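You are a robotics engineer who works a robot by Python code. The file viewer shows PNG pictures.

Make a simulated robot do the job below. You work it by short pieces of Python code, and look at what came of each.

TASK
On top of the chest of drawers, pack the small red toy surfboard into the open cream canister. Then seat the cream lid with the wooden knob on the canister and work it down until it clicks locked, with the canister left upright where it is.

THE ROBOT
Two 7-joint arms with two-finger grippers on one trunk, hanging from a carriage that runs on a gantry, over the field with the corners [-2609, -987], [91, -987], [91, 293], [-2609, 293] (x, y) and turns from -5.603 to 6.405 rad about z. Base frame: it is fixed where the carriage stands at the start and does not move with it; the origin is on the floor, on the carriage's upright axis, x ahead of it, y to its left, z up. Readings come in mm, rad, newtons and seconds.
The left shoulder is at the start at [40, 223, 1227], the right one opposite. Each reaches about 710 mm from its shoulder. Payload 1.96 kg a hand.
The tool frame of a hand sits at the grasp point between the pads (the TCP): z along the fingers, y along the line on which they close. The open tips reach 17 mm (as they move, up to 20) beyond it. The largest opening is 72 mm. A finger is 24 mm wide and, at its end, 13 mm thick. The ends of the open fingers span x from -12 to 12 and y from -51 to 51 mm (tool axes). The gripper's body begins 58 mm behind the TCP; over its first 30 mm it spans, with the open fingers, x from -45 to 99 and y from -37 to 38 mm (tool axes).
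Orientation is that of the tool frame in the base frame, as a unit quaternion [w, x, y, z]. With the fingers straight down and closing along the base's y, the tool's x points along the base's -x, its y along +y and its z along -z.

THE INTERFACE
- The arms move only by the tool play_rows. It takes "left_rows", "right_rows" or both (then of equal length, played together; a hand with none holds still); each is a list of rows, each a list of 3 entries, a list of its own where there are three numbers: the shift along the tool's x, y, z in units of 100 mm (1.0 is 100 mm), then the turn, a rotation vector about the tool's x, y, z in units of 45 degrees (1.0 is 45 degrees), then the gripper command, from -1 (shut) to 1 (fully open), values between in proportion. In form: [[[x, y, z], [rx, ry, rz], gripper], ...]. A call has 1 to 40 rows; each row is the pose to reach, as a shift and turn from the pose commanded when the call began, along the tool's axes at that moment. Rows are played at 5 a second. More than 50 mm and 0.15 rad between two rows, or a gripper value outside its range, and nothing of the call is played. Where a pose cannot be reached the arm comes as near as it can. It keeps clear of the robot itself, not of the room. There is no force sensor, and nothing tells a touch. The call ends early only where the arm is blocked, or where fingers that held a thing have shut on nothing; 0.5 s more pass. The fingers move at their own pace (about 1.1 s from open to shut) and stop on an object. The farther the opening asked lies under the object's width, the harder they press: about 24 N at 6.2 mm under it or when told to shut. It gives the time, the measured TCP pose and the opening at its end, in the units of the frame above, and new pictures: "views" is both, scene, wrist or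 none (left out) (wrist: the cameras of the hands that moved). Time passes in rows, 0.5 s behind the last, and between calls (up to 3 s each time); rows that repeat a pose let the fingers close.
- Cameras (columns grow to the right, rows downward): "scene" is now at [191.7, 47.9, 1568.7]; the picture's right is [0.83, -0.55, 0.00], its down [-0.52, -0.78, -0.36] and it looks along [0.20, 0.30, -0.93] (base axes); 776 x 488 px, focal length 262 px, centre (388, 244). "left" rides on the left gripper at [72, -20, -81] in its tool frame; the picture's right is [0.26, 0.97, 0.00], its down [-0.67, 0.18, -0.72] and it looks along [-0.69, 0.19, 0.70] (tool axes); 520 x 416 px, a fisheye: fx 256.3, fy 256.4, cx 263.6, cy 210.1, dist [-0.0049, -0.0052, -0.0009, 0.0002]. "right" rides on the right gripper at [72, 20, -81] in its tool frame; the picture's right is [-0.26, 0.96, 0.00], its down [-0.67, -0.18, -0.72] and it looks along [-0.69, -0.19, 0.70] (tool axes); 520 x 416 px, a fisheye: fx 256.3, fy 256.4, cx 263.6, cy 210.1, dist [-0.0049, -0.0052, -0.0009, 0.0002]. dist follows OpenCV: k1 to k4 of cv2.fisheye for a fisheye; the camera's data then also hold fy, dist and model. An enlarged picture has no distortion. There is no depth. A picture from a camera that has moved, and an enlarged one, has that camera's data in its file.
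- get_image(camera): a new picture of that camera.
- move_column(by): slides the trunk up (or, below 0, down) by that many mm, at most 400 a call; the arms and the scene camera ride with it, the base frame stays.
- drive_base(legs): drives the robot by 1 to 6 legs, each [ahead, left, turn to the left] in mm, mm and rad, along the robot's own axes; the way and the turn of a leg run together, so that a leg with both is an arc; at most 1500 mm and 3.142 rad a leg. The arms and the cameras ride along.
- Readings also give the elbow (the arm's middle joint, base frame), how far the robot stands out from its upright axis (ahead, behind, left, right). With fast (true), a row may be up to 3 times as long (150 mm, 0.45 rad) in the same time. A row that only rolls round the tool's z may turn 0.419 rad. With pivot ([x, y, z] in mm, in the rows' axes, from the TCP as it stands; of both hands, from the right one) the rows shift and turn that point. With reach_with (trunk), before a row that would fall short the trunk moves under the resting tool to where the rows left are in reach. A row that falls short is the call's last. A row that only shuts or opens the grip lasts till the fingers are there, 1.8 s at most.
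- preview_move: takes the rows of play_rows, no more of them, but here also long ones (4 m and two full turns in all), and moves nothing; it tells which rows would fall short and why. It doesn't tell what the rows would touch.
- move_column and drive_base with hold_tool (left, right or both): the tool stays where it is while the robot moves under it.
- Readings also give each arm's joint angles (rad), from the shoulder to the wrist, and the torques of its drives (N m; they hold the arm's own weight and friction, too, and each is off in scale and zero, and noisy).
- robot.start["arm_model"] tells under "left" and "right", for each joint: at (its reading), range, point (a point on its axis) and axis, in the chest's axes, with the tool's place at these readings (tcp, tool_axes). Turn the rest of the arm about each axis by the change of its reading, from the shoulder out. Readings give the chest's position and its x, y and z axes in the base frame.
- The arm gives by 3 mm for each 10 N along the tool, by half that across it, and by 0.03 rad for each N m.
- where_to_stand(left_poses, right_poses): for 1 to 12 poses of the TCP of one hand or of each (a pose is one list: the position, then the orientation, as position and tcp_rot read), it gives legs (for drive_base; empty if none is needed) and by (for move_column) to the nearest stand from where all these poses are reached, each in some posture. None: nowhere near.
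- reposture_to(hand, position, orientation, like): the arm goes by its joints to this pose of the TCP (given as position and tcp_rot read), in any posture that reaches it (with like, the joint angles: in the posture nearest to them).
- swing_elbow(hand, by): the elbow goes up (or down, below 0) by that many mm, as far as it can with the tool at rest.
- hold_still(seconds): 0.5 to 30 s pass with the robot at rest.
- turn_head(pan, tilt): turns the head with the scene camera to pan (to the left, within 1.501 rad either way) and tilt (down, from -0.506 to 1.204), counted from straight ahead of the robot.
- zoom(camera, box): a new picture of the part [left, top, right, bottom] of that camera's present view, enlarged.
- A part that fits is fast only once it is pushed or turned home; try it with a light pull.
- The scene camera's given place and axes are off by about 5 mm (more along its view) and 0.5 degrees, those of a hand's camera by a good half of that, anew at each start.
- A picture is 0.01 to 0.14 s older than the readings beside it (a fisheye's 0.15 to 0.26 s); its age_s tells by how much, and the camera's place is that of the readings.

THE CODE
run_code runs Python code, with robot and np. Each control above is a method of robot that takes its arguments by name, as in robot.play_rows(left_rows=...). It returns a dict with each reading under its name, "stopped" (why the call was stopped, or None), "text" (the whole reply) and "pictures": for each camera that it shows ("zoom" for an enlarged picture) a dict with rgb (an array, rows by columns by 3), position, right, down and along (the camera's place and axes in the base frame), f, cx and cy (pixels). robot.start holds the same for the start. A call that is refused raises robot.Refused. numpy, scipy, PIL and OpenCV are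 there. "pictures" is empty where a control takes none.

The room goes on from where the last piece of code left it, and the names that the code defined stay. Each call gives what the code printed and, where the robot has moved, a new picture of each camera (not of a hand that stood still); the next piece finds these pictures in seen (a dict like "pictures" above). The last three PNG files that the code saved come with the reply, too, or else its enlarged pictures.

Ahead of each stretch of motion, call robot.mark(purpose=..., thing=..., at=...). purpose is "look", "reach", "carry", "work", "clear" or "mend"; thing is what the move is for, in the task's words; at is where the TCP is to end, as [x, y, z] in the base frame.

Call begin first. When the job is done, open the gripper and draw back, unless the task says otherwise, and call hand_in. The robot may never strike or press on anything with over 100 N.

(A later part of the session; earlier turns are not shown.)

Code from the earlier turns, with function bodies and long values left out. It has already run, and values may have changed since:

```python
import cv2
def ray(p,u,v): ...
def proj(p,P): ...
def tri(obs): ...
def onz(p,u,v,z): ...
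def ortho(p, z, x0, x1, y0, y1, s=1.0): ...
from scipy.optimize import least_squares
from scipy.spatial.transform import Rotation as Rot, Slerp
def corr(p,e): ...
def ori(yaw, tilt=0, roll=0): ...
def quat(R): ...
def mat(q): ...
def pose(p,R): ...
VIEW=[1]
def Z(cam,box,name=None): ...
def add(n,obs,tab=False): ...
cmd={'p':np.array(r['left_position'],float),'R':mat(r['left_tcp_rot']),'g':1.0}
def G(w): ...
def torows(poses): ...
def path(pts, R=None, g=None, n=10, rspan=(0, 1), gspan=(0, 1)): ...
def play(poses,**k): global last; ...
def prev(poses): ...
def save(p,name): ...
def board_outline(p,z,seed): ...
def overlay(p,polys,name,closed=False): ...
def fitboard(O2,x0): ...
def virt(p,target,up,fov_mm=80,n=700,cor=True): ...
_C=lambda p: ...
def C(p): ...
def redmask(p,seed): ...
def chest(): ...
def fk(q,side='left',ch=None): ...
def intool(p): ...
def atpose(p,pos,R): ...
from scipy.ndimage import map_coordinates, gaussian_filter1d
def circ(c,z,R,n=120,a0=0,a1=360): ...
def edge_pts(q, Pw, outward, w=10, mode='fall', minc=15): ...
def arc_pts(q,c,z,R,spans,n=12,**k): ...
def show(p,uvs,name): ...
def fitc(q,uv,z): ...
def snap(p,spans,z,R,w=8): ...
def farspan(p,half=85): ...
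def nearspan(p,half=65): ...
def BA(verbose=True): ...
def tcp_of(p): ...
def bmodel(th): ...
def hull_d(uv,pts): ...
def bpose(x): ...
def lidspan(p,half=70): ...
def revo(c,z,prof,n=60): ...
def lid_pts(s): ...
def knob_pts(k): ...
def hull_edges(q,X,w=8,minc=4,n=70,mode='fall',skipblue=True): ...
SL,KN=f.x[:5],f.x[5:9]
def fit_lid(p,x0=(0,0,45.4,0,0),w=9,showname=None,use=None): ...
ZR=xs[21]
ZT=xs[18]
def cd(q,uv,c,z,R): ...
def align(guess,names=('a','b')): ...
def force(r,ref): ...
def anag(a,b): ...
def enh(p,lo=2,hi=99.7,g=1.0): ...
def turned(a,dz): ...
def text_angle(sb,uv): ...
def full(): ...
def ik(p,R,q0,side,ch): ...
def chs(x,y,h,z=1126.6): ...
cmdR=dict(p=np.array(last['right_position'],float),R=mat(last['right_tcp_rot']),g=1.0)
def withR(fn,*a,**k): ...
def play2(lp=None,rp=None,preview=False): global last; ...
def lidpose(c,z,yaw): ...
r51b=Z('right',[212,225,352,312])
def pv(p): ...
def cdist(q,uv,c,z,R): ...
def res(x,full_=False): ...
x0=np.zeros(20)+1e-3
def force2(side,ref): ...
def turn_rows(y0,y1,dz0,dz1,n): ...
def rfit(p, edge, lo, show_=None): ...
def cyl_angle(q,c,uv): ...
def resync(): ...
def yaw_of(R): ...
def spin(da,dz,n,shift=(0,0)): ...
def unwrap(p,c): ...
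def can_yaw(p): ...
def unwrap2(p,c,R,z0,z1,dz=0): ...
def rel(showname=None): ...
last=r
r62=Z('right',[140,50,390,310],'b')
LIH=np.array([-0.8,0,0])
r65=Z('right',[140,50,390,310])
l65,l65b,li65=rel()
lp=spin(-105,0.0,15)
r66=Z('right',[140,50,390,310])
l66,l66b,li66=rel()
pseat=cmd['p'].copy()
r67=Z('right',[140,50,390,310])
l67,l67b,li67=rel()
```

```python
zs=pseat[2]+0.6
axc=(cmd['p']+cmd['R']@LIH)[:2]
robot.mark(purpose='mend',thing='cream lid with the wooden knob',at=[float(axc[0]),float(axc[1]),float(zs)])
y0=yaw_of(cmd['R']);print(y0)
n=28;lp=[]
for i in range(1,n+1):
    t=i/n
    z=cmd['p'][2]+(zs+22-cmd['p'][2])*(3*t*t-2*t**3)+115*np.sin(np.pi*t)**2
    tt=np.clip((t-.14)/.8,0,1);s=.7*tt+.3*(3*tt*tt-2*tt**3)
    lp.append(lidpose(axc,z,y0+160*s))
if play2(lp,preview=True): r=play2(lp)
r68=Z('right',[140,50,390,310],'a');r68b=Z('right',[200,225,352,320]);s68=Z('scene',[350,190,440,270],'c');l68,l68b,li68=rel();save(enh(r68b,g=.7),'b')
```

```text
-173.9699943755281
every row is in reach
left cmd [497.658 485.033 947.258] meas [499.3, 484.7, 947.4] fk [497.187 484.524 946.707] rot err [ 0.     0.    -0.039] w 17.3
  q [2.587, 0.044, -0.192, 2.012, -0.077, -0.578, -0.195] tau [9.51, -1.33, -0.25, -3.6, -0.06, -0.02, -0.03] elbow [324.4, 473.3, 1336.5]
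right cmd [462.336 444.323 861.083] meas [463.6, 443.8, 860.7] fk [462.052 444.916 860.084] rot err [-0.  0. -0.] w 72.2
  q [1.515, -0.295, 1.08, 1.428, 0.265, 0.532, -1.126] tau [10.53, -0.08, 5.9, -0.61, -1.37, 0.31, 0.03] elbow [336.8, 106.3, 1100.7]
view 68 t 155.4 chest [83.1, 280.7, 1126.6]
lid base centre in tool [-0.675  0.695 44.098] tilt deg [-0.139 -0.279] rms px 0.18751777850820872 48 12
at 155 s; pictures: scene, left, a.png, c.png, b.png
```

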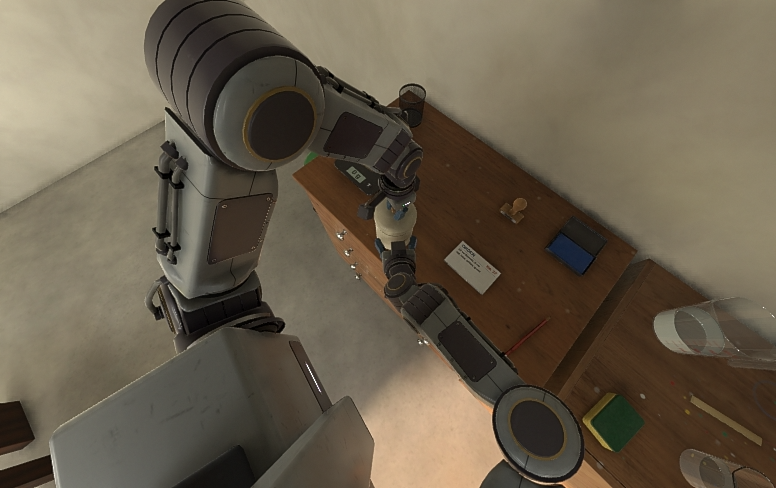

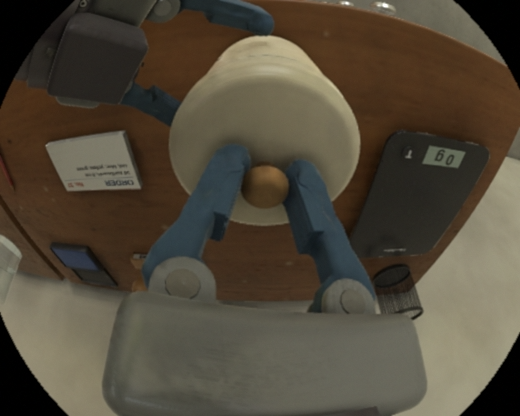

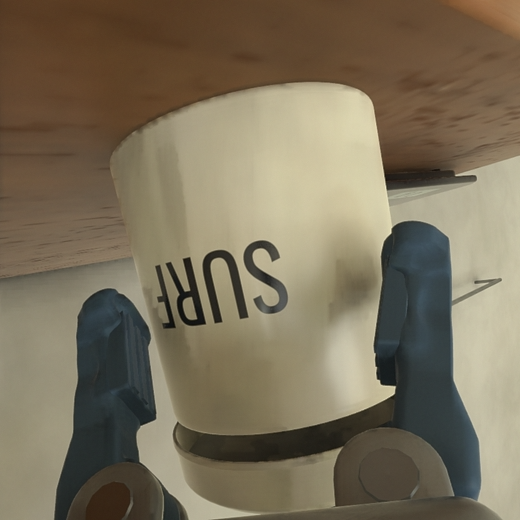

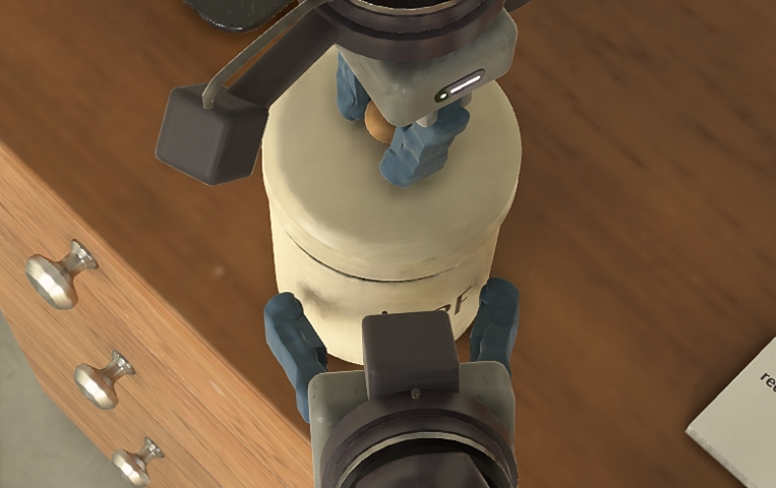

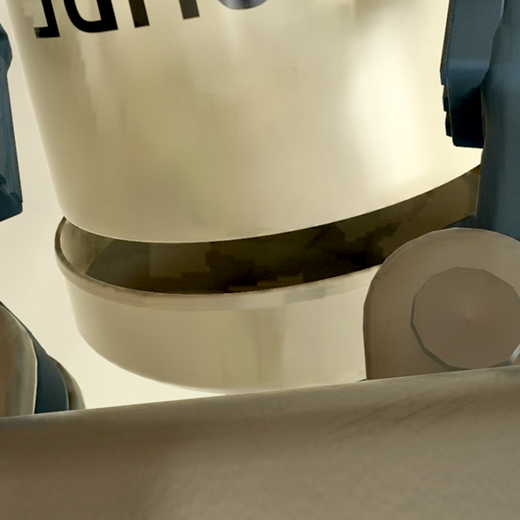

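```python
can=np.array([498.6,485.2]);CP=np.concatenate([circ(can,ZR,47.97,181),circ(can,ZT+1.8,47.85,181)])
man_r=[(110,160),(125,228),(140,292),(160,385),(170,114),(250,88),(320,82),(373,105),(381,160),(389,215)]
man_rim=[(80,227),(130,241),(200,241),(300,228),(380,208),(450,180)]
man_lo=[(54,245),(57,228)]
man_li=[(60,245),(80,272),(130,289),(200,294),(260,290),(350,273),(470,217)]
man_top=[(80,335),(150,377)]
man_in=[(86,272),(97,256),(112,242),(440,197),(470,200)]
Rl=mat(last['left_tcp_rot']);tp=np.array(last['left_position'],float);L0=tp+Rl@li68[:3];qs=pv(s68)
s_l=[t for t in hull_edges(qs,lid_pts(SL)+L0,n=140,w=12,skipblue=False,minc=10) if (90<t[1]<200 and t[0]>400) or 135<t[1]<195]
s_c=[t for t in hull_edges(qs,CP,n=200,w=9,minc=10) if 230<t[1]<360 and not 355<t[0]<460]
ql=atpose(l68b,tp,Rl);LH=proj(ql,lid_pts(SL)+L0);l_c=[t for t in hull_edges(ql,CP,n=160,w=10,minc=3) if hull_d(LH,[t])[0]>8]
def res(x,full_=False):
    L=L0+x[:3];a=corr(qs,np.r_[x[3:6],0,0,0]);e=np.r_[x[6:9],x[9:12]/1000];b=corr(pv(r68),e);b2=corr(pv(r68b),e)
    c=atpose(l68b,tp+x[:3]+x[14:17],Rot.from_rotvec(x[17:20]/1000).as_matrix()@Rl)
    o=[hull_d(proj(a,lid_pts(SL)+L),s_l)/1.2,hull_d(proj(a,CP),s_c)/1.2,hull_d(proj(c,CP),l_c)/1.2,hull_d(proj(b,CP),man_r),cdist(b2,man_rim,can,ZR-.3,47.9),
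       cdist(b2,man_lo,L,L[2],50.1),cdist(b2,man_li,L,L[2],x[12]),hull_d(proj(b2,lid_pts(SL)+L),man_top)/1.5,cdist(b2,man_in,L,L[2]+x[13],x[12])/1.5,x[3:6]/1.5,x[6:9]/2,x[9:12]/4,x[14:17]/.3,x[17:20]/1.5]
    return o if full_ else np.concatenate(o)
f=least_squares(res,x0,loss='soft_l1');x=f.x;print(x);print([(len(o),np.abs(o).mean().round(2)) for o in res(x,True)])
L68=L0+x[:3];off=L68-np.r_[can,ZR];print('lid-can',off,'inner R',x[12],'underside depth',x[13])
eR=np.r_[x[6:9],x[9:12]/1000];b2=corr(pv(r68b),eR)
b2['rgb']=enh(r68b,g=.5);overlay(b2,[circ(can,ZR,47.9),circ(L68,L68[2],x[12]),circ(L68,L68[2]+x[13],x[12])],'a');show(s68,[s_l,s_c],'b')
```

```text
[-0.417 -0.132  0.141  0.052 -1.029  0.792  1.212 -1.259 -1.227 -0.23
  0.675  0.297 48.659 15.379 -0.063 -0.012 -0.105  0.244  0.879  0.009]
[(31, np.float64(0.3)), (32, np.float64(0.32)), (41, np.float64(0.23)), (10, np.float64(1.42)), (6, np.float64(0.43)), (2, np.float64(1.93)), (7, np.float64(1.08)), (2, np.float64(1.71)), (5, np.float64(7.99)), (3, np.float64(0.42)), (3, np.float64(0.62)), (3, np.float64(0.1)), (3, np.float64(0.2)), (3, np.float64(0.25))]
lid-can [ 1.106 -0.121  8.618] inner R 48.65948575941948 underside depth 15.378777608834918
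at 155 s; pictures: a.png, b.png
```

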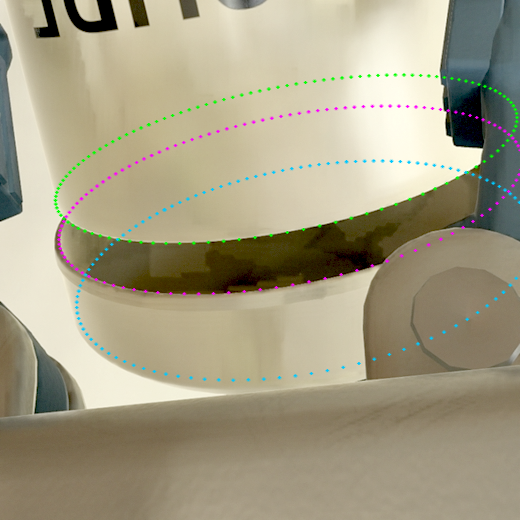

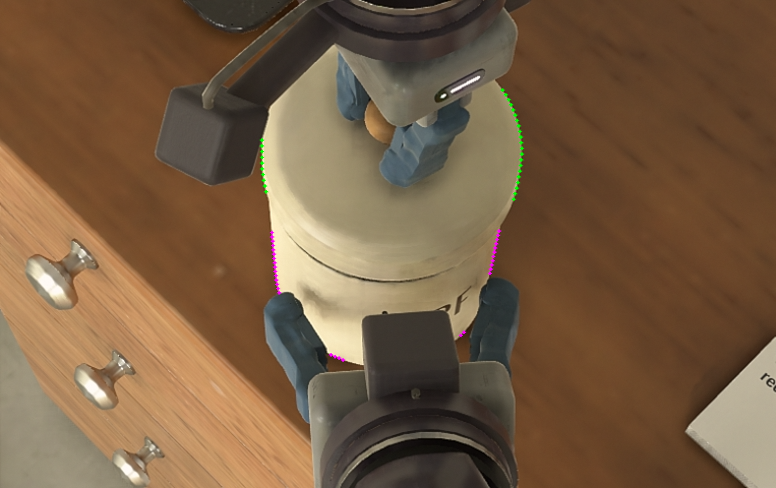

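```python
tauL=np.array(last['left_joint torques']);pc=cmd['p']+[-1.0,0.1,0];zs=cmd['p'][2]-off[2]-14.0;Rn=cmd['R'].copy()
def at(dz): return (np.r_[pc[:2],zs+dz],Rn,-1)
def RZ(): return Z('right',[195,150,350,290])
robot.mark(purpose='work',thing='cream lid with the wooden knob',at=at(0)[0].tolist())
r=play2([at(d_) for d_ in (20.5,17.5,14.5,11.5,8)]);F=force2('left',tauL);print(F)
if F[2]<6 and not r['stopped']:
    r=play2([at(d_) for d_ in (4.5,1.5,0)]);print(force2('left',tauL));ra=RZ()
    r=play2([at(d_) for d_ in (-2,-5,-7.5,-8.5,-8.5)]);print(force2('left',tauL));rb=RZ()
    save(anag(ra,rb),'a');r71=Z('right',[140,50,390,310]);save(anag(r66,r71),'b')
```

```text
left cmd [496.658 485.133 932.641] meas [497.8, 484.0, 934.0] fk [496.475 484.955 932.679] rot err [ 0.014  0.114 -0.039] w 17.3
  q [2.545, 0.049, -0.19, 2.012, -0.077, -0.536, -0.197] tau [9.54, -1.54, -0.25, -3.57, 0.0, 0.0, -0.11] elbow [336.2, 475.7, 1326.5]
right cmd [462.336 444.323 861.083] meas [463.6, 443.7, 860.7] fk [461.952 444.816 860.084] rot err [-0.  0. -0.] w 72.2
  q [1.515, -0.295, 1.08, 1.428, 0.265, 0.532, -1.126] tau [10.62, -0.04, 5.96, -0.75, -1.37, 0.36, 0.05] elbow [336.8, 106.3, 1100.7]
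view 69 t 156.7 chest [83.0, 280.6, 1126.6]
[ 0.102 -0.038 -0.208]
left cmd [496.658 485.133 924.641] meas [497.6, 483.9, 926.5] fk [496.034 485.623 926.387] rot err [-0.114  0.014 -0.039] w 17.3
  q [2.527, 0.054, -0.19, 2.014, -0.077, -0.515, -0.201] tau [8.05, -1.1, -0.62, -2.53, 0.28, 0.05, -0.1] elbow [339.7, 479.1, 1323.6]
right cmd [462.336 444.323 861.083] meas [463.9, 443.6, 860.8] fk [462.305 444.789 860.229] rot err [-0.  0. -0.] w 72.2
  q [1.515, -0.295, 1.08, 1.428, 0.265, 0.532, -1.126] tau [10.02, -0.34, 5.87, -0.88, -1.38, 0.33, 0.02] elbow [336.8, 106.3, 1100.7]
view 70 t 157.6 chest [83.3, 280.6, 1126.7]
[ 0.738 -1.245  4.064]
left cmd [496.658 485.133 916.141] meas [496.6, 484.9, 926.6] fk [496.835 485.116 926.133] rot err [ 0.     0.    -0.039] w 17.3
  q [2.524, 0.052, -0.187, 2.018, -0.077, -0.51, -0.197] tau [2.42, -1.02, 0.2, -0.38, 0.06, 0.48, -0.05] elbow [339.1, 474.5, 1321.2]
right cmd [462.336 444.323 861.083] meas [463.5, 445.7, 860.6] fk [465.299 445.088 861.416] rot err [-0.  0. -0.] w 72.2
  q [1.515, -0.295, 1.079, 1.426, 0.264, 0.532, -1.127] tau [10.47, -0.27, 5.93, -0.48, -1.32, 0.35, 0.05] elbow [338.2, 106.5, 1104.0]
view 71 t 158.8 chest [85.3, 281.0, 1127.6]
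[-1.162  0.198 22.512]
at 159 s; pictures: scene, left, a.png, b.png
```

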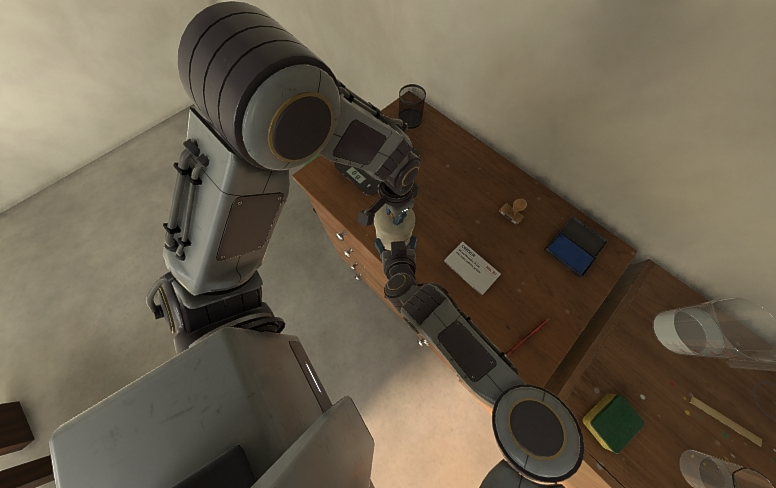

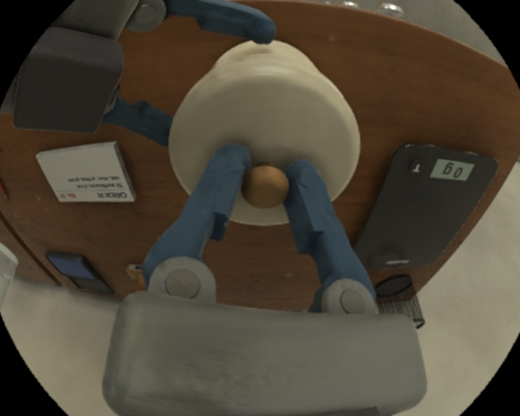

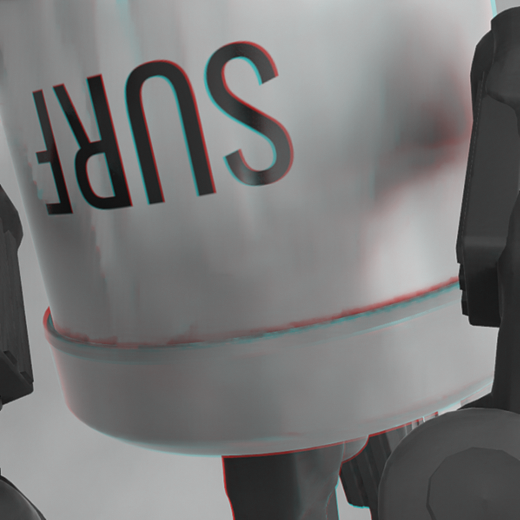

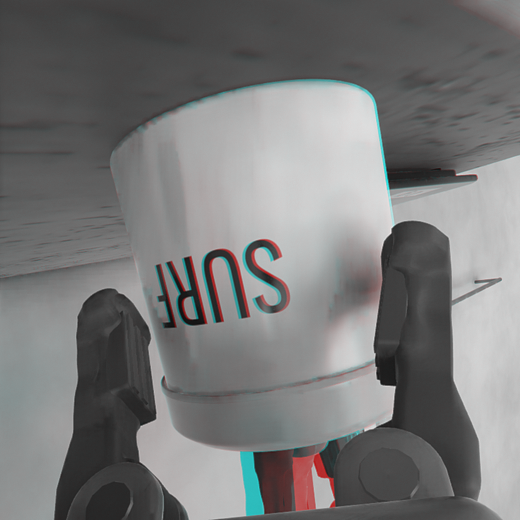

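```python
r=play2([at(d_) for d_ in (-6,-2.5,0,1)]);print(force2('left',tauL));rc=RZ();r72=Z('right',[140,50,390,310])
r=play2([at(d_) for d_ in (1.7,2.4,3.0)]);print(force2('left',tauL));rd=RZ();r73=Z('right',[140,50,390,310])
save(np.concatenate([anag(ra,rc),anag(rc,rd)],1),'a');save(anag(r72,r73),'b')
```

```text
left cmd [496.658 485.133 925.641] meas [496.2, 484.5, 926.8] fk [498.164 483.753 926.583] rot err [ 0.1   -0.128  0.075] w 17.3
  q [2.527, 0.051, -0.187, 2.016, -0.075, -0.511, -0.195] tau [9.42, -1.75, 0.19, -3.28, -0.27, -0.3, -0.09] elbow [339.1, 474.5, 1321.2]
right cmd [462.336 444.323 861.083] meas [465.2, 445.1, 860.6] fk [464.984 443.834 861.619] rot err [-0.  0. -0.] w 72.2
  q [1.517, -0.295, 1.082, 1.428, 0.267, 0.532, -1.126] tau [10.36, -0.11, 6.01, -0.6, -1.36, 0.36, 0.02] elbow [334.6, 106.5, 1099.8]
view 72 t 159.9 chest [85.5, 279.5, 1127.1]
[ 1.186  1.104 -0.552]
left cmd [496.658 485.133 927.641] meas [496.7, 483.5, 928.6] fk [497.963 483.37  928.356] rot err [ 0.     0.    -0.039] w 17.3
  q [2.531, 0.051, -0.188, 2.014, -0.077, -0.52, -0.197] tau [10.48, -2.32, -0.27, -3.63, -0.02, -0.16, -0.07] elbow [336.5, 474.9, 1325.4]
right cmd [462.336 444.323 861.083] meas [464.9, 444.9, 860.4] fk [464.76  443.902 862.084] rot err [-0.024 -0.065 -0.205] w 72.2
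  q [1.517, -0.295, 1.082, 1.428, 0.265, 0.532, -1.126] tau [10.5, -0.16, 6.05, -0.53, -1.34, 0.36, 0.05] elbow [334.6, 106.5, 1099.8]
view 73 t 160.8 chest [85.3, 279.3, 1127.3]
[ 1.407  0.087 -4.083]
at 161 s; pictures: scene, a.png, b.png
```

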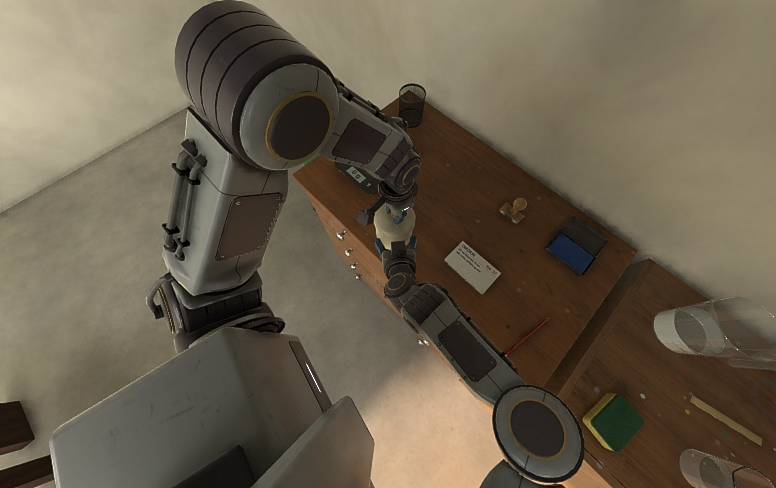

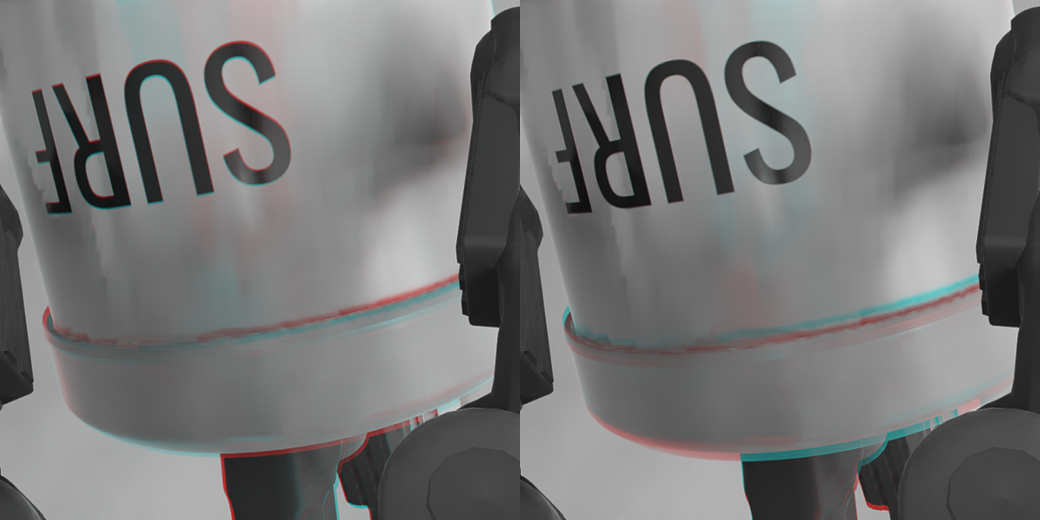

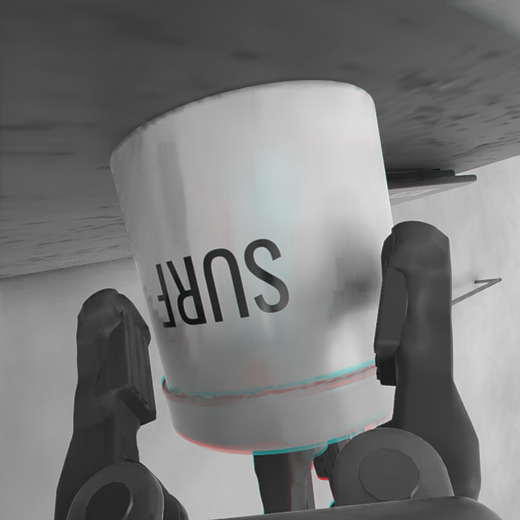

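```python
def strip(p,R=48.0): return unwrap2(p,can,R,830,925)
A=[strip(p) for p in (r68,ra,rb,rc,rd)]
def text_shift(p):
    a=cv2.cvtColor(strip(r68),cv2.COLOR_RGB2GRAY).astype(np.float32)[315:440,290:560];b=cv2.cvtColor(strip(p),cv2.COLOR_RGB2GRAY).astype(np.float32)[315:440,290:560]
    w=np.eye(2,3,dtype=np.float32);_,w=cv2.findTransformECC(a,b,w,cv2.MOTION_TRANSLATION,(3,100,1e-5),None,5);return w[:,2]*.2
for n_,p in (('a',ra),('b',rb),('c',rc),('d',rd)): print(n_,text_shift(p))
im=np.concatenate([strip(r68b)[:330,300:420]]+[a[:330,300:420] for a in A[1:]],1)
save(cv2.resize(im,None,fx=2.5,fy=2.5,interpolation=cv2.INTER_CUBIC),'a')
```

```text
a [ 0.224 -0.024]
b [-1.681  0.377]
c [-1.214  0.524]
d [-1.321  0.71 ]
at 161 s; pictures: a.png
```

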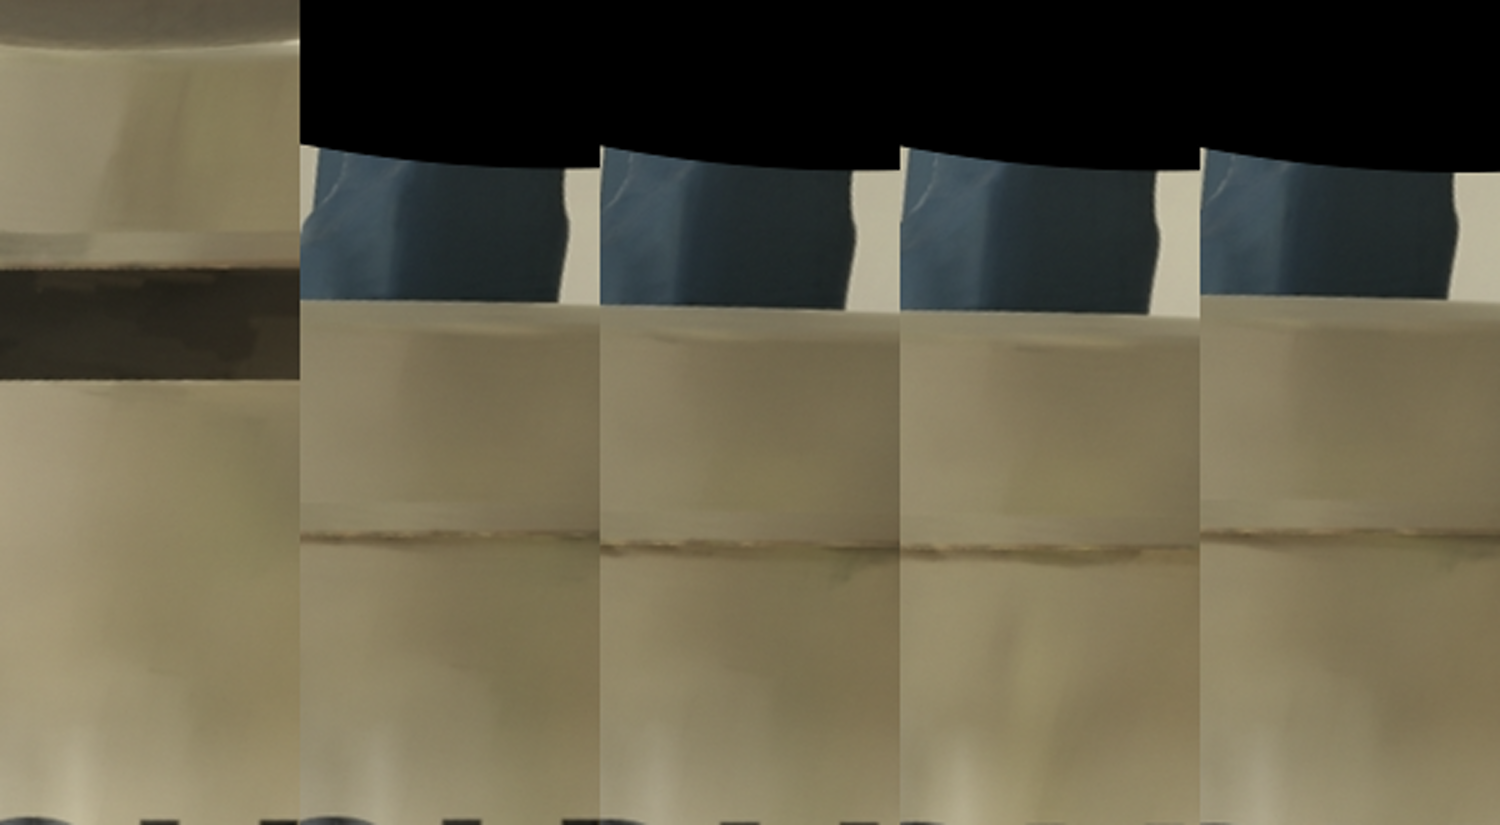

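```python
def depth(p):
    s=cv2.cvtColor(strip(p),cv2.COLOR_RGB2GRAY).astype(float);ts=text_shift(p)[1];out=[]
    for c0 in (230,330,430):
        col=gaussian_filter1d(s[195:250,c0:c0+80].mean(1),.8);d2=np.gradient(np.gradient(col));k=np.argmax(d2[2:-2])+2
        k+=0.5*(d2[k-1]-d2[k+1])/(d2[k-1]-2*d2[k]+d2[k+1]);out.append(round(float((195+k)*.2-ts-380/12.5+0.15),2))
    return out
for n_,p in (('a',ra),('b',rb),('c',rc),('d',rd)): print(n_,depth(p))
robot.mark(purpose='work',thing='cream lid with the wooden knob',at=at(-1)[0].tolist())
r=play2([at(d_) for d_ in (1,-3,-7,-9)]);print(force2('left',tauL));re_=RZ();print('depth',depth(re_))
if not r['stopped']:
    r=robot.move_column(by=-5);last=r;VIEW[0]+=1;print(r['text']);print(force2('left',tauL));rf=RZ();print('depth',depth(rf));save(anag(re_,rf),'a')
```

```text
a [12.76, 12.83, 12.14]
b [13.03, 13.22, 13.29]
c [13.25, 13.35, 13.55]
d [11.77, 11.87, 11.52]
left cmd [496.658 485.133 915.641] meas [496.8, 483.6, 925.6] fk [497.561 484.296 926.162] rot err [-0.114  0.014 -0.039] w 17.3
  q [2.524, 0.054, -0.188, 2.014, -0.077, -0.511, -0.199] tau [3.03, -0.25, -1.06, -1.22, 0.58, 0.92, -0.11] elbow [339.6, 477.9, 1325.2]
right cmd [462.336 444.323 861.083] meas [465.6, 445.3, 860.2] fk [464.092 443.949 860.318] rot err [-0.001 -0.113 -0.162] w 72.2
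  q [1.513, -0.295, 1.079, 1.426, 0.264, 0.532, -1.127] tau [10.25, -0.4, 6.01, -0.59, -1.35, 0.36, 0.03] elbow [336.6, 105.6, 1101.4]
view 74 t 161.8 chest [84.7, 279.9, 1127.3]
[-3.344 -2.791 21.92 ]
depth [13.27, 13.39, 13.41]
t: 162.7
left_position: [496.7, 483.5, 925.6]
left_tcp_rot: [0.0, 0.122, 0.993, 0.0]
left_gripper_width: 17.3
left_joint angles: [2.543, 0.051, -0.188, 2.018, -0.075, -0.527, -0.197]
left_joint torques: [9.01, -2.43, 0.54, -3.09, -0.16, -0.09, -0.04]
left_elbow: [337.0, 476.2, 1321.9]
right_position: [463.8, 443.7, 858.2]
right_tcp_rot: [0.419, -0.373, 0.805, 0.193]
right_gripper_width: 72.2
right_joint angles: [1.52, -0.29, 1.089, 1.435, 0.272, 0.532, -1.126]
right_joint torques: [11.02, 0.2, 6.33, -0.4, -1.25, 0.25, 0.07]
right_elbow: [336.2, 103.3, 1097.8]
trunk travel left (down, up): [-448.0, 392.0]
robot x, y, heading: [85.1, 281.0, -0.194]
stands out: [412.0, 94.0, 319.0, 286.0]
chest position: [85.2, 279.5, 1121.6]
chest axes: [[0.9815, -0.1915, 0.0001], [0.1915, 0.9815, 0.0002], [-0.0001, -0.0002, 1.0]]
head pan, tilt: [0.984, 1.197]
stopped: the arm was blocked; the commanded pose is now the measured one
[0.909 1.737 0.795]
depth [12.98, 13.01, 12.46]
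at 163 s; pictures: scene, a.png
```

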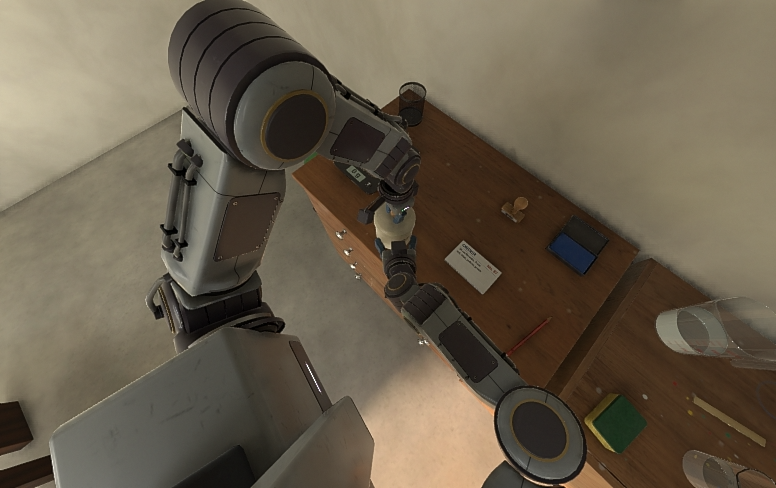

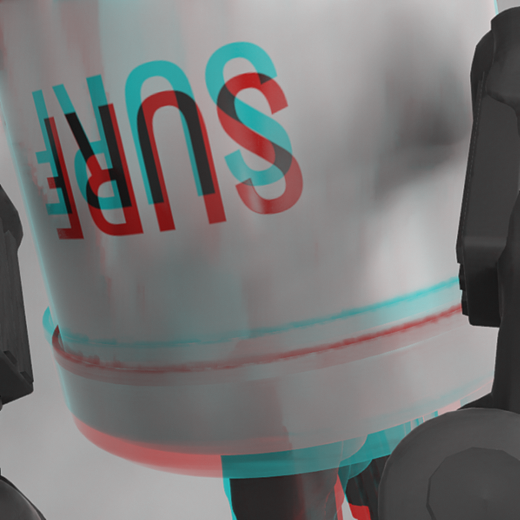

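```python
resync();print(cmd['p'],cmdR['p']);pc=cmd['p'].copy();zs=pc[2];Rn=cmd['R'].copy()
piv=pc+Rn@[-0.8,0,31]
def rock(ang,az,dz,tw=0):
    Q=Rot.from_rotvec(np.radians(ang)*np.array([np.cos(np.radians(az)),np.sin(np.radians(az)),0])).as_matrix()@Rot.from_euler('z',tw,degrees=True).as_matrix()
    return (piv+Q@(pc-piv)+[0,0,dz],Q@Rn,-1)
lp=[rock(0,0,-3),rock(0.7,0,-7),rock(1.6,30,-8)]+[rock(2.2,a,-8) for a in range(75,440,45)]+[rock(1.4,480,-8),rock(0.6,520,-8),rock(0,0,-8)]
r=play2(lp);print(force2('left',tauL));rg=RZ();print('depth',depth(rg));save(anag(rf,rg),'a');l76,l76b,li76=rel()
```

```text
[497.068 483.603 925.811] [464.132 443.593 858.181]
left cmd [497.068 483.603 917.811] meas [497.2, 483.7, 925.5] fk [498.269 484.351 925.511] rot err [-0.03   0.696  0.114] w 16.7
  q [2.534, 0.054, -0.187, 2.007, -0.073, -0.539, -0.197] tau [2.65, -1.06, -0.4, -1.25, 0.49, 1.14, -0.06] elbow [335.8, 478.2, 1322.3]
right cmd [464.132 443.593 858.181] meas [464.2, 443.9, 858.3] fk [464.802 443.644 857.942] rot err [-0.114  0.005 -0.091] w 72.2
  q [1.518, -0.291, 1.087, 1.433, 0.271, 0.532, -1.126] tau [10.5, -0.38, 6.04, -0.57, -1.31, 0.35, 0.04] elbow [336.2, 103.3, 1097.8]
view 76 t 166.0 chest [85.5, 279.7, 1122.2]
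[-4.145 -1.314 23.395]
depth [13.08, 13.08, 13.15]
lid base centre in tool [-1.023  0.695 43.89 ] tilt deg [-0.246 -0.953] rms px 0.13283572987057823 49 12
at 166 s; pictures: scene, a.png
```

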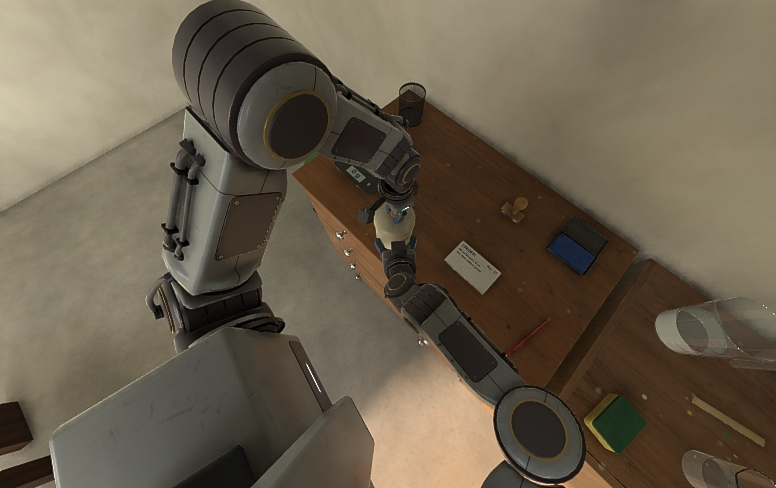

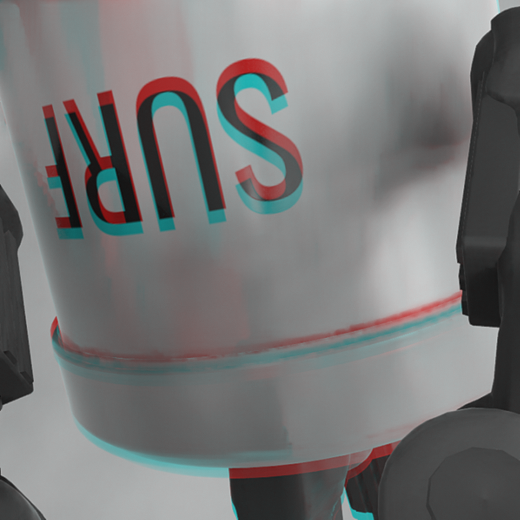

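```python
im=r51b['rgb'].astype(float);im=np.clip((im-10)/(120-10),0,1)**.8*255
save(cv2.resize(im.astype(np.uint8)[120:320,30:500],None,fx=3,fy=3,interpolation=cv2.INTER_CUBIC),'a')
im=r68b['rgb'].astype(float);im=np.clip((im-10)/(120-10),0,1)**.8*255
save(cv2.resize(im.astype(np.uint8)[140:340,30:500],None,fx=3,fy=3,interpolation=cv2.INTER_CUBIC),'b')
```

```text
at 166 s; pictures: a.png, b.png
```

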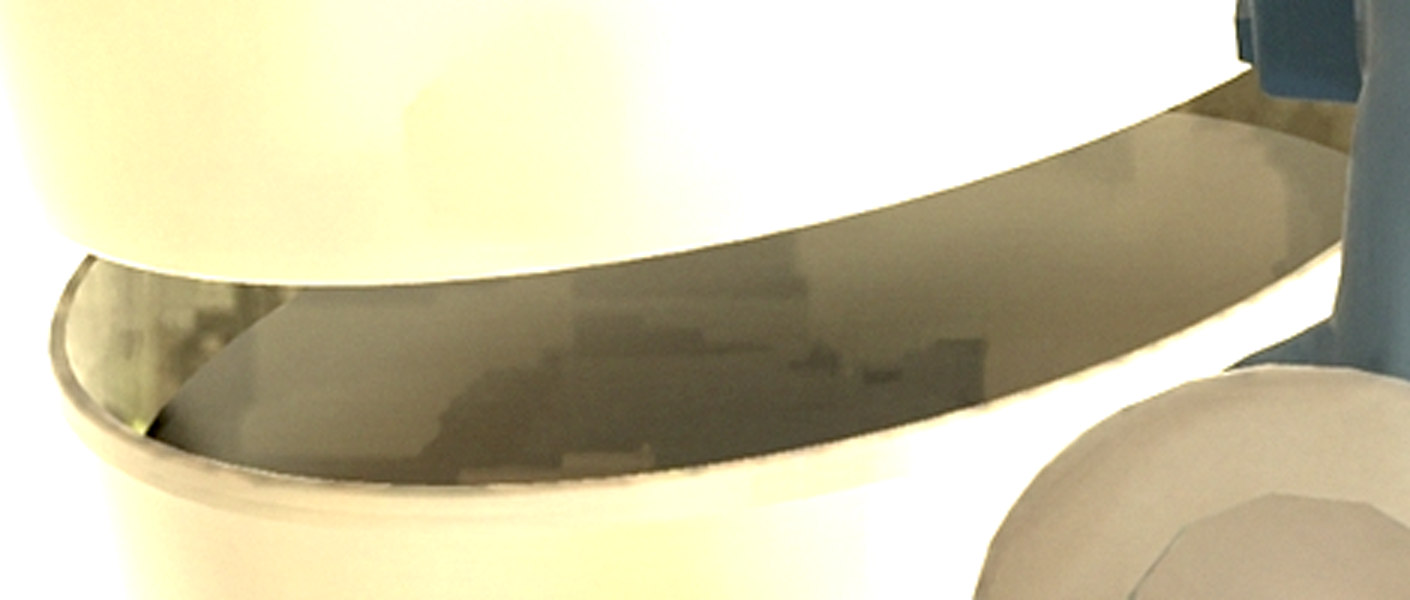

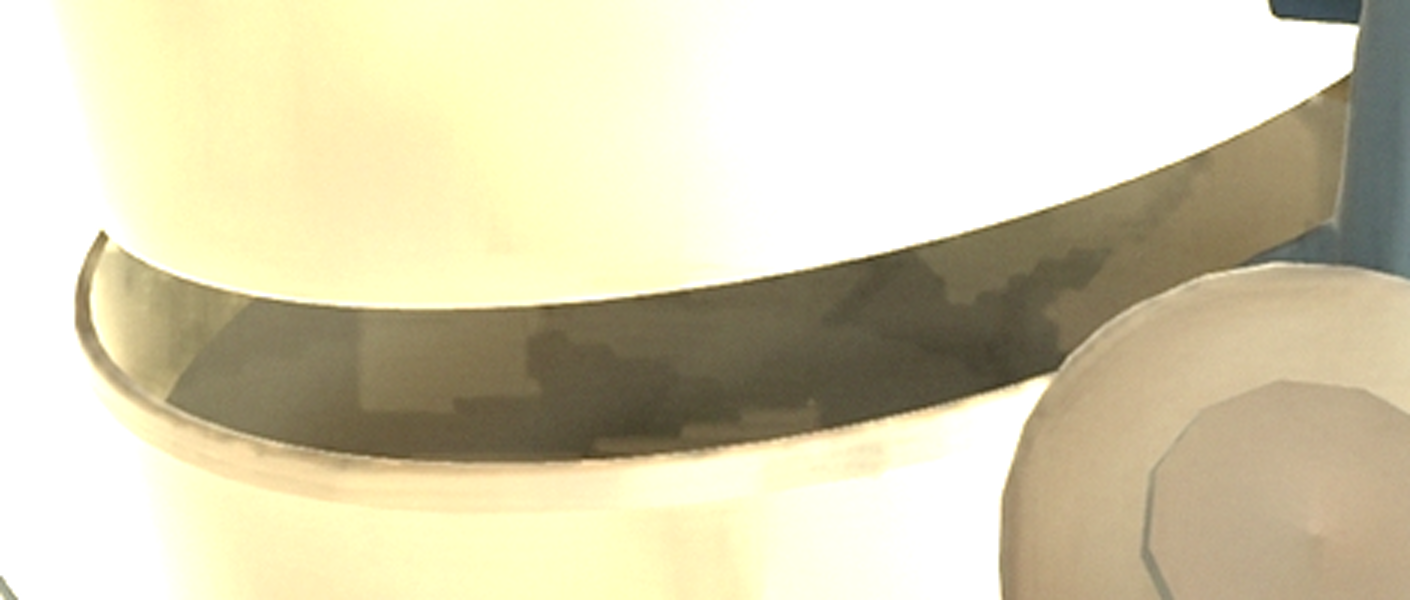

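```python
import inspect
names=[k for k,v in globals().items() if callable(v) and getattr(v,'__module__',None) in (None,'__main__','builtins') and not k.startswith('_')]
print(names)
print(cmd); print(cmdR)
print(last['text'] if isinstance(last,dict) and 'text' in last else last)
from PIL import Image
for c in ['scene','left','right']:
    r=robot.get_image(camera=c)
    Image.fromarray(r['pictures'][c]['rgb']).resize((r['pictures'][c]['rgb'].shape[1]*2,r['pictures'][c]['rgb'].shape[0]*2),Image.LANCZOS).save(f'now_{c}.png')
import os
print(os.getcwd(), sorted(os.listdir('.'))[:400])
```

```text
['Z', 'ray', 'proj', 'tri', 'onz', 'ortho', 'corr', 'BA', 'C', 'ori', 'quat', 'mat', 'pose', 'add', 'G', 'torows', 'path', 'play', 'prev', 'save', 'board_outline', 'overlay', 'fitboard', 'virt', 'redmask', 'chest', 'fk', 'intool', 'atpose', 'circ', 'edge_pts', 'arc_pts', 'show', 'fitc', 'snap', 'farspan', 'nearspan', 'tcp_of', 'bmodel', 'hull_d', 'bpose', 'res', 'lidspan', 'revo', 'lid_pts', 'knob_pts', 'hull_edges', 'fit_lid', 'cd', 'align', 'force', 'anag', 'enh', 'turned', 'text_angle', 'full', 'ik', 'chs', 'withR', 'play2', 'lidpose', 'pv', 'cdist', 'force2', 'turn_rows', 'rfit', 'cyl_angle', 'resync', 'yaw_of', 'spin', 'unwrap', 'can_yaw', 'unwrap2', 'rel', 'at', 'RZ', 'strip', 'text_shift', 'depth', 'rock']
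{'p': array([497.068, 483.603, 917.811]), 'R': array([[-0.97 ,  0.242,  0.   ],
       [ 0.242,  0.97 ,  0.   ],
       [ 0.   ,  0.   , -1.   ]]), 'g': -1}
{'p': array([464.132, 443.593, 858.181]), 'R': array([[-0.371, -0.762,  0.531],
       [-0.439,  0.647,  0.623],
       [-0.819, -0.002, -0.574]]), 'g': 1.0}
t: 166.0
left_position: [497.2, 483.7, 925.5]
left_tcp_rot: [-0.006, 0.121, 0.993, -0.001]
left_gripper_width: 16.7
left_joint angles: [2.534, 0.054, -0.187, 2.007, -0.073, -0.539, -0.197]
left_joint torques: [2.65, -1.06, -0.4, -1.25, 0.49, 1.14, -0.06]
left_elbow: [335.8, 478.2, 1322.3]
right_position: [464.2, 443.9, 858.3]
right_tcp_rot: [0.419, -0.373, 0.806, 0.192]
right_gripper_width: 72.2
right_joint angles: [1.518, -0.291, 1.087, 1.433, 0.271, 0.532, -1.126]
right_joint torques: [10.5, -0.38, 6.04, -0.57, -1.31, 0.35, 0.04]
right_elbow: [336.2, 103.3, 1097.8]
left joints allow a turn about the tool's z of: [2.967, -3.491]
trunk travel left (down, up): [-448.0, 392.0]
robot x, y, heading: [84.9, 280.9, -0.194]
stands out: [413.0, 94.0, 320.0, 286.0]
chest position: [85.5, 279.7, 1122.2]
chest axes: [[0.9815, -0.1915, 0.0005], [0.1915, 0.9815, 0.0004], [-0.0005, -0.0003, 1.0]]
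head pan, tilt: [0.984, 1.197]
/workdir/runs/start0 ['.link', '.mark', '.new', '.shown', 'a.png', 'b.png', 'c.png', 'now.json', 'now_left.png', 'now_right.png', 'now_scene.png', 'pics', 'printed.txt', 'z0.png', 'z1.png', 'z2.png']
at 166 s; pictures: now_scene.png, now_left.png, now_right.png
```

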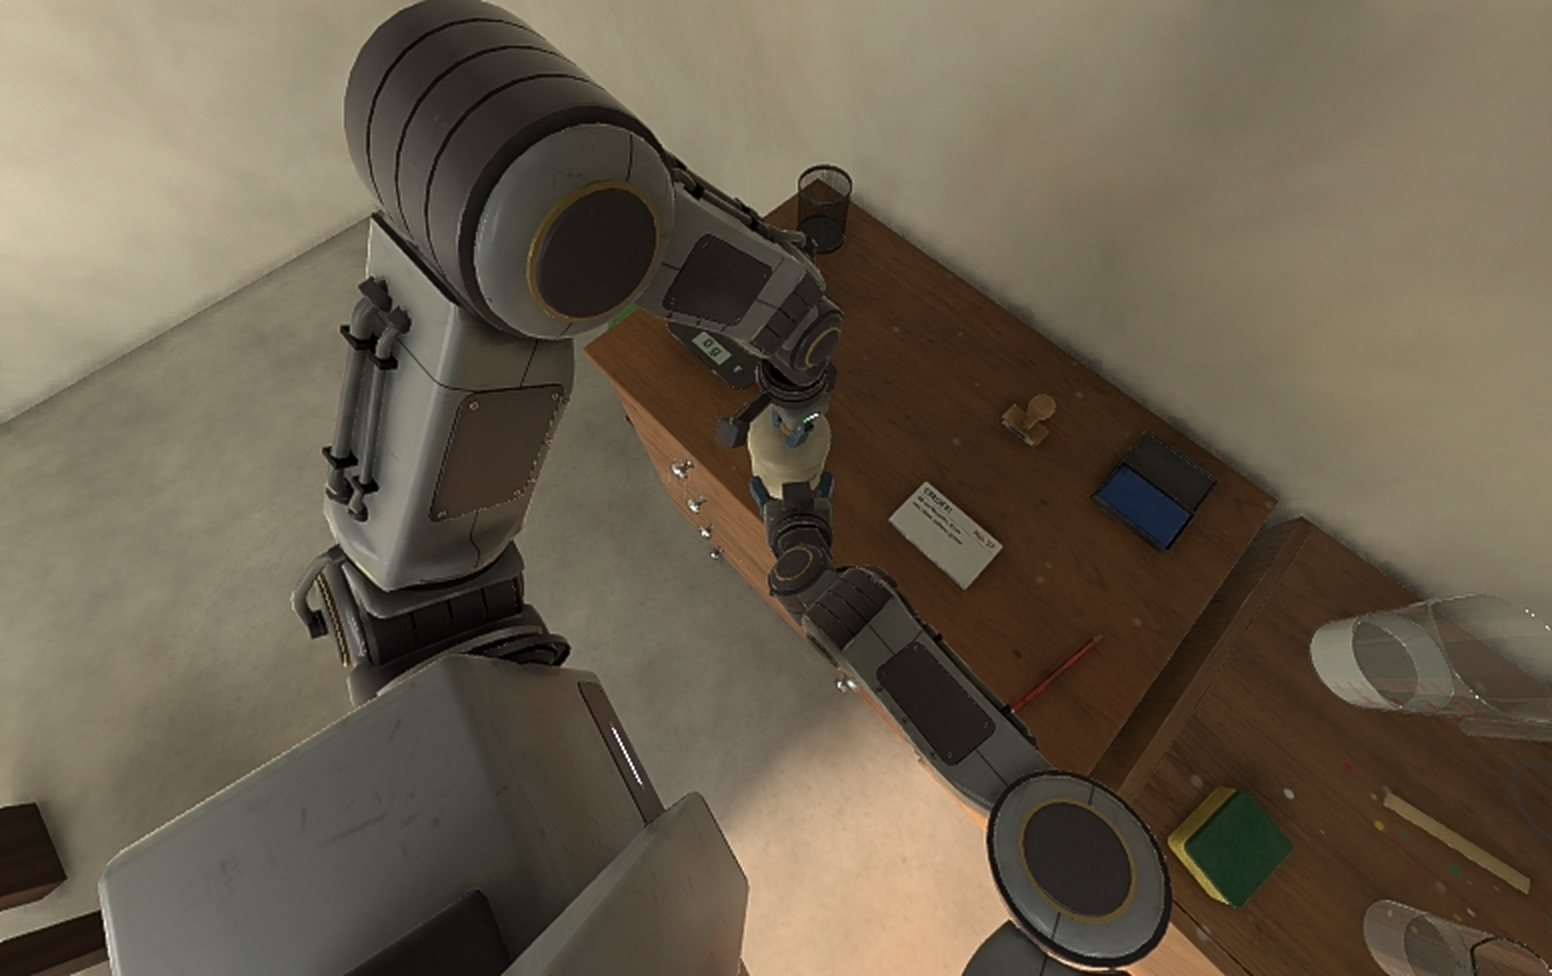

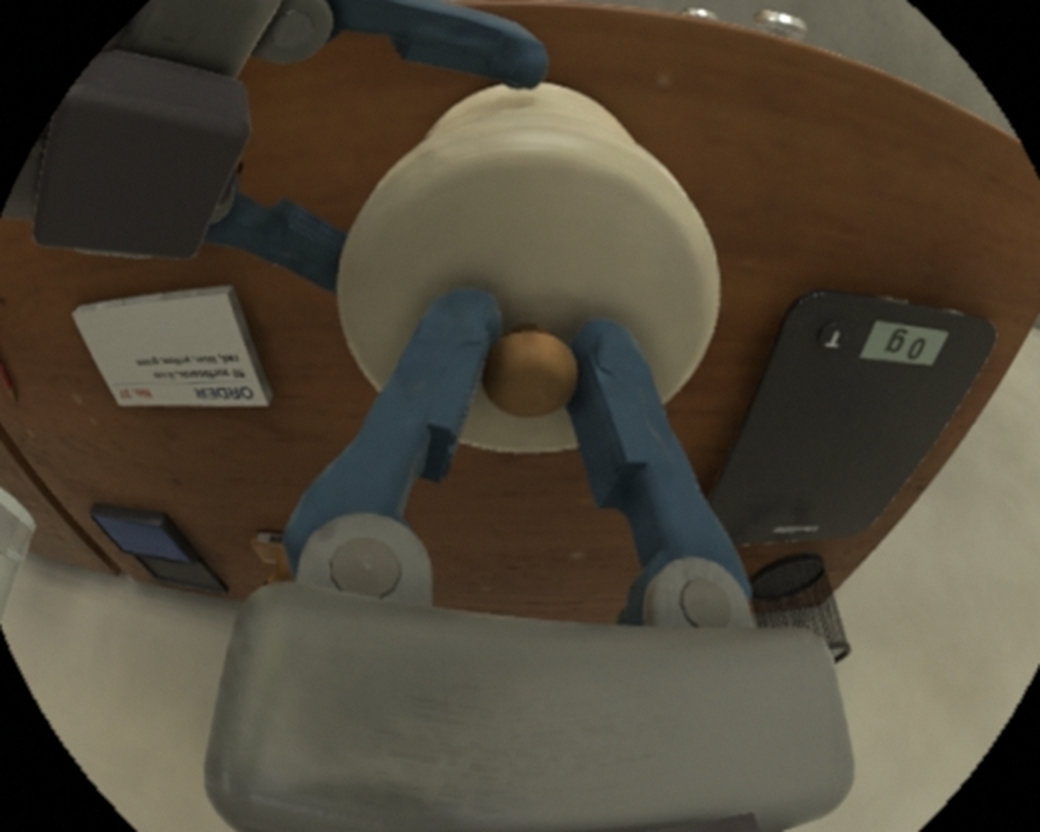

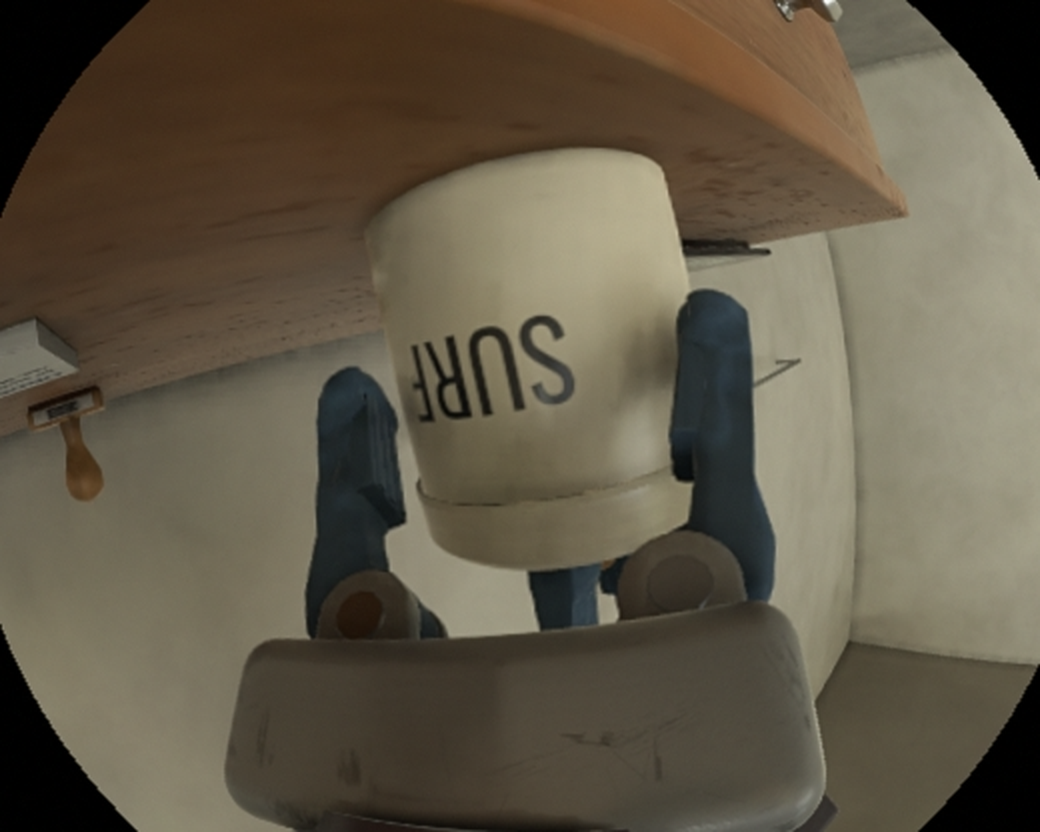

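```python
p=RZ()
print(depth(p), can_yaw(p))
r=robot.zoom(camera='right',box=[190,190,360,320])
im=r['pictures']['zoom']['rgb']
Image.fromarray(im[::-1,::-1]).save('a.png')
print(im.shape)
print(force2('left',tauL))
fs=sorted(os.listdir('pics')); print(len(fs), fs[-60:])
```

```text
[13.08, 13.07, 13.15] (0.88, -10.350000000000001)
(520, 520, 3)
[-4.145 -1.314 23.395]
994 ['437_scene.json', '437_scene.png', '440_zoom.json', '440_zoom.png', '442_zoom.json', '442_zoom.png', '443_zoom.json', '443_zoom.png', '444_left.json', '444_left.png', '444_right.json', '444_right.png', '444_scene.json', '444_scene.png', '446_zoom.json', '446_zoom.png', '447_zoom.json', '447_zoom.png', '449_zoom.json', '449_zoom.png', '450_zoom.json', '450_zoom.png', '451_left.json', '451_left.png', '451_right.json', '451_right.png', '451_scene.json', '451_scene.png', '453_zoom.json', '453_zoom.png', '455_zoom.json', '455_zoom.png', '456_left.json', '456_left.png', '456_right.json', '456_right.png', '456_scene.json', '456_scene.png', '458_zoom.json', '458_zoom.png', '459_zoom.json', '459_zoom.png', '460_zoom.json', '460_zoom.png', '461_left.json', '461_left.png', '461_right.json', '461_right.png', '461_scene.json', '461_scene.png', '462_scene.json', '462_scene.png', '463_left.json', '463_left.png', '464_right.json', '464_right.png', '465_zoom.json', '465_zoom.png', '466_zoom.json', '466_zoom.png']
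at 166 s; pictures: a.png
```

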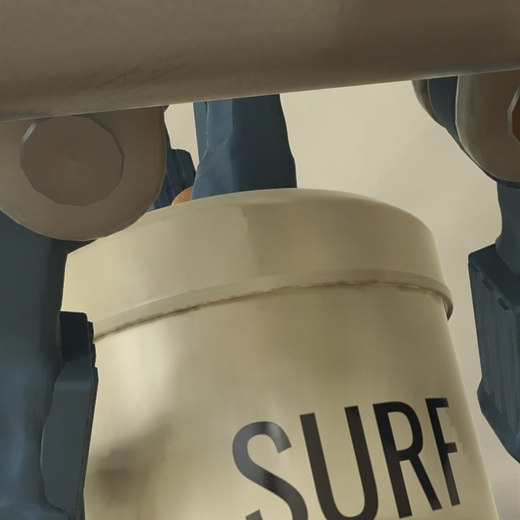

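```python
from PIL import ImageDraw
zs_=[f for f in sorted(os.listdir('pics'),key=lambda s:int(s.split('_')[0])) if f.endswith('zoom.png')]
print(len(zs_))
def sheet(fl,name,n=10,s=190):
    W=Image.new('RGB',(n*s,((len(fl)+n-1)//n)*s))
    for i,f in enumerate(fl):
        im=Image.open('pics/'+f).convert('RGB'); im.thumbnail((s,s))
        d=ImageDraw.Draw(im); d.text((2,2),f.split('_')[0],fill=(255,255,0))
        W.paste(im,((i%n)*s,(i//n)*s))
    W.save(name)
sheet(zs_[-70:],'a.png'); sheet(zs_[-140:-70],'b.png')
```

```text
266
at 166 s; pictures: a.png, b.png
```

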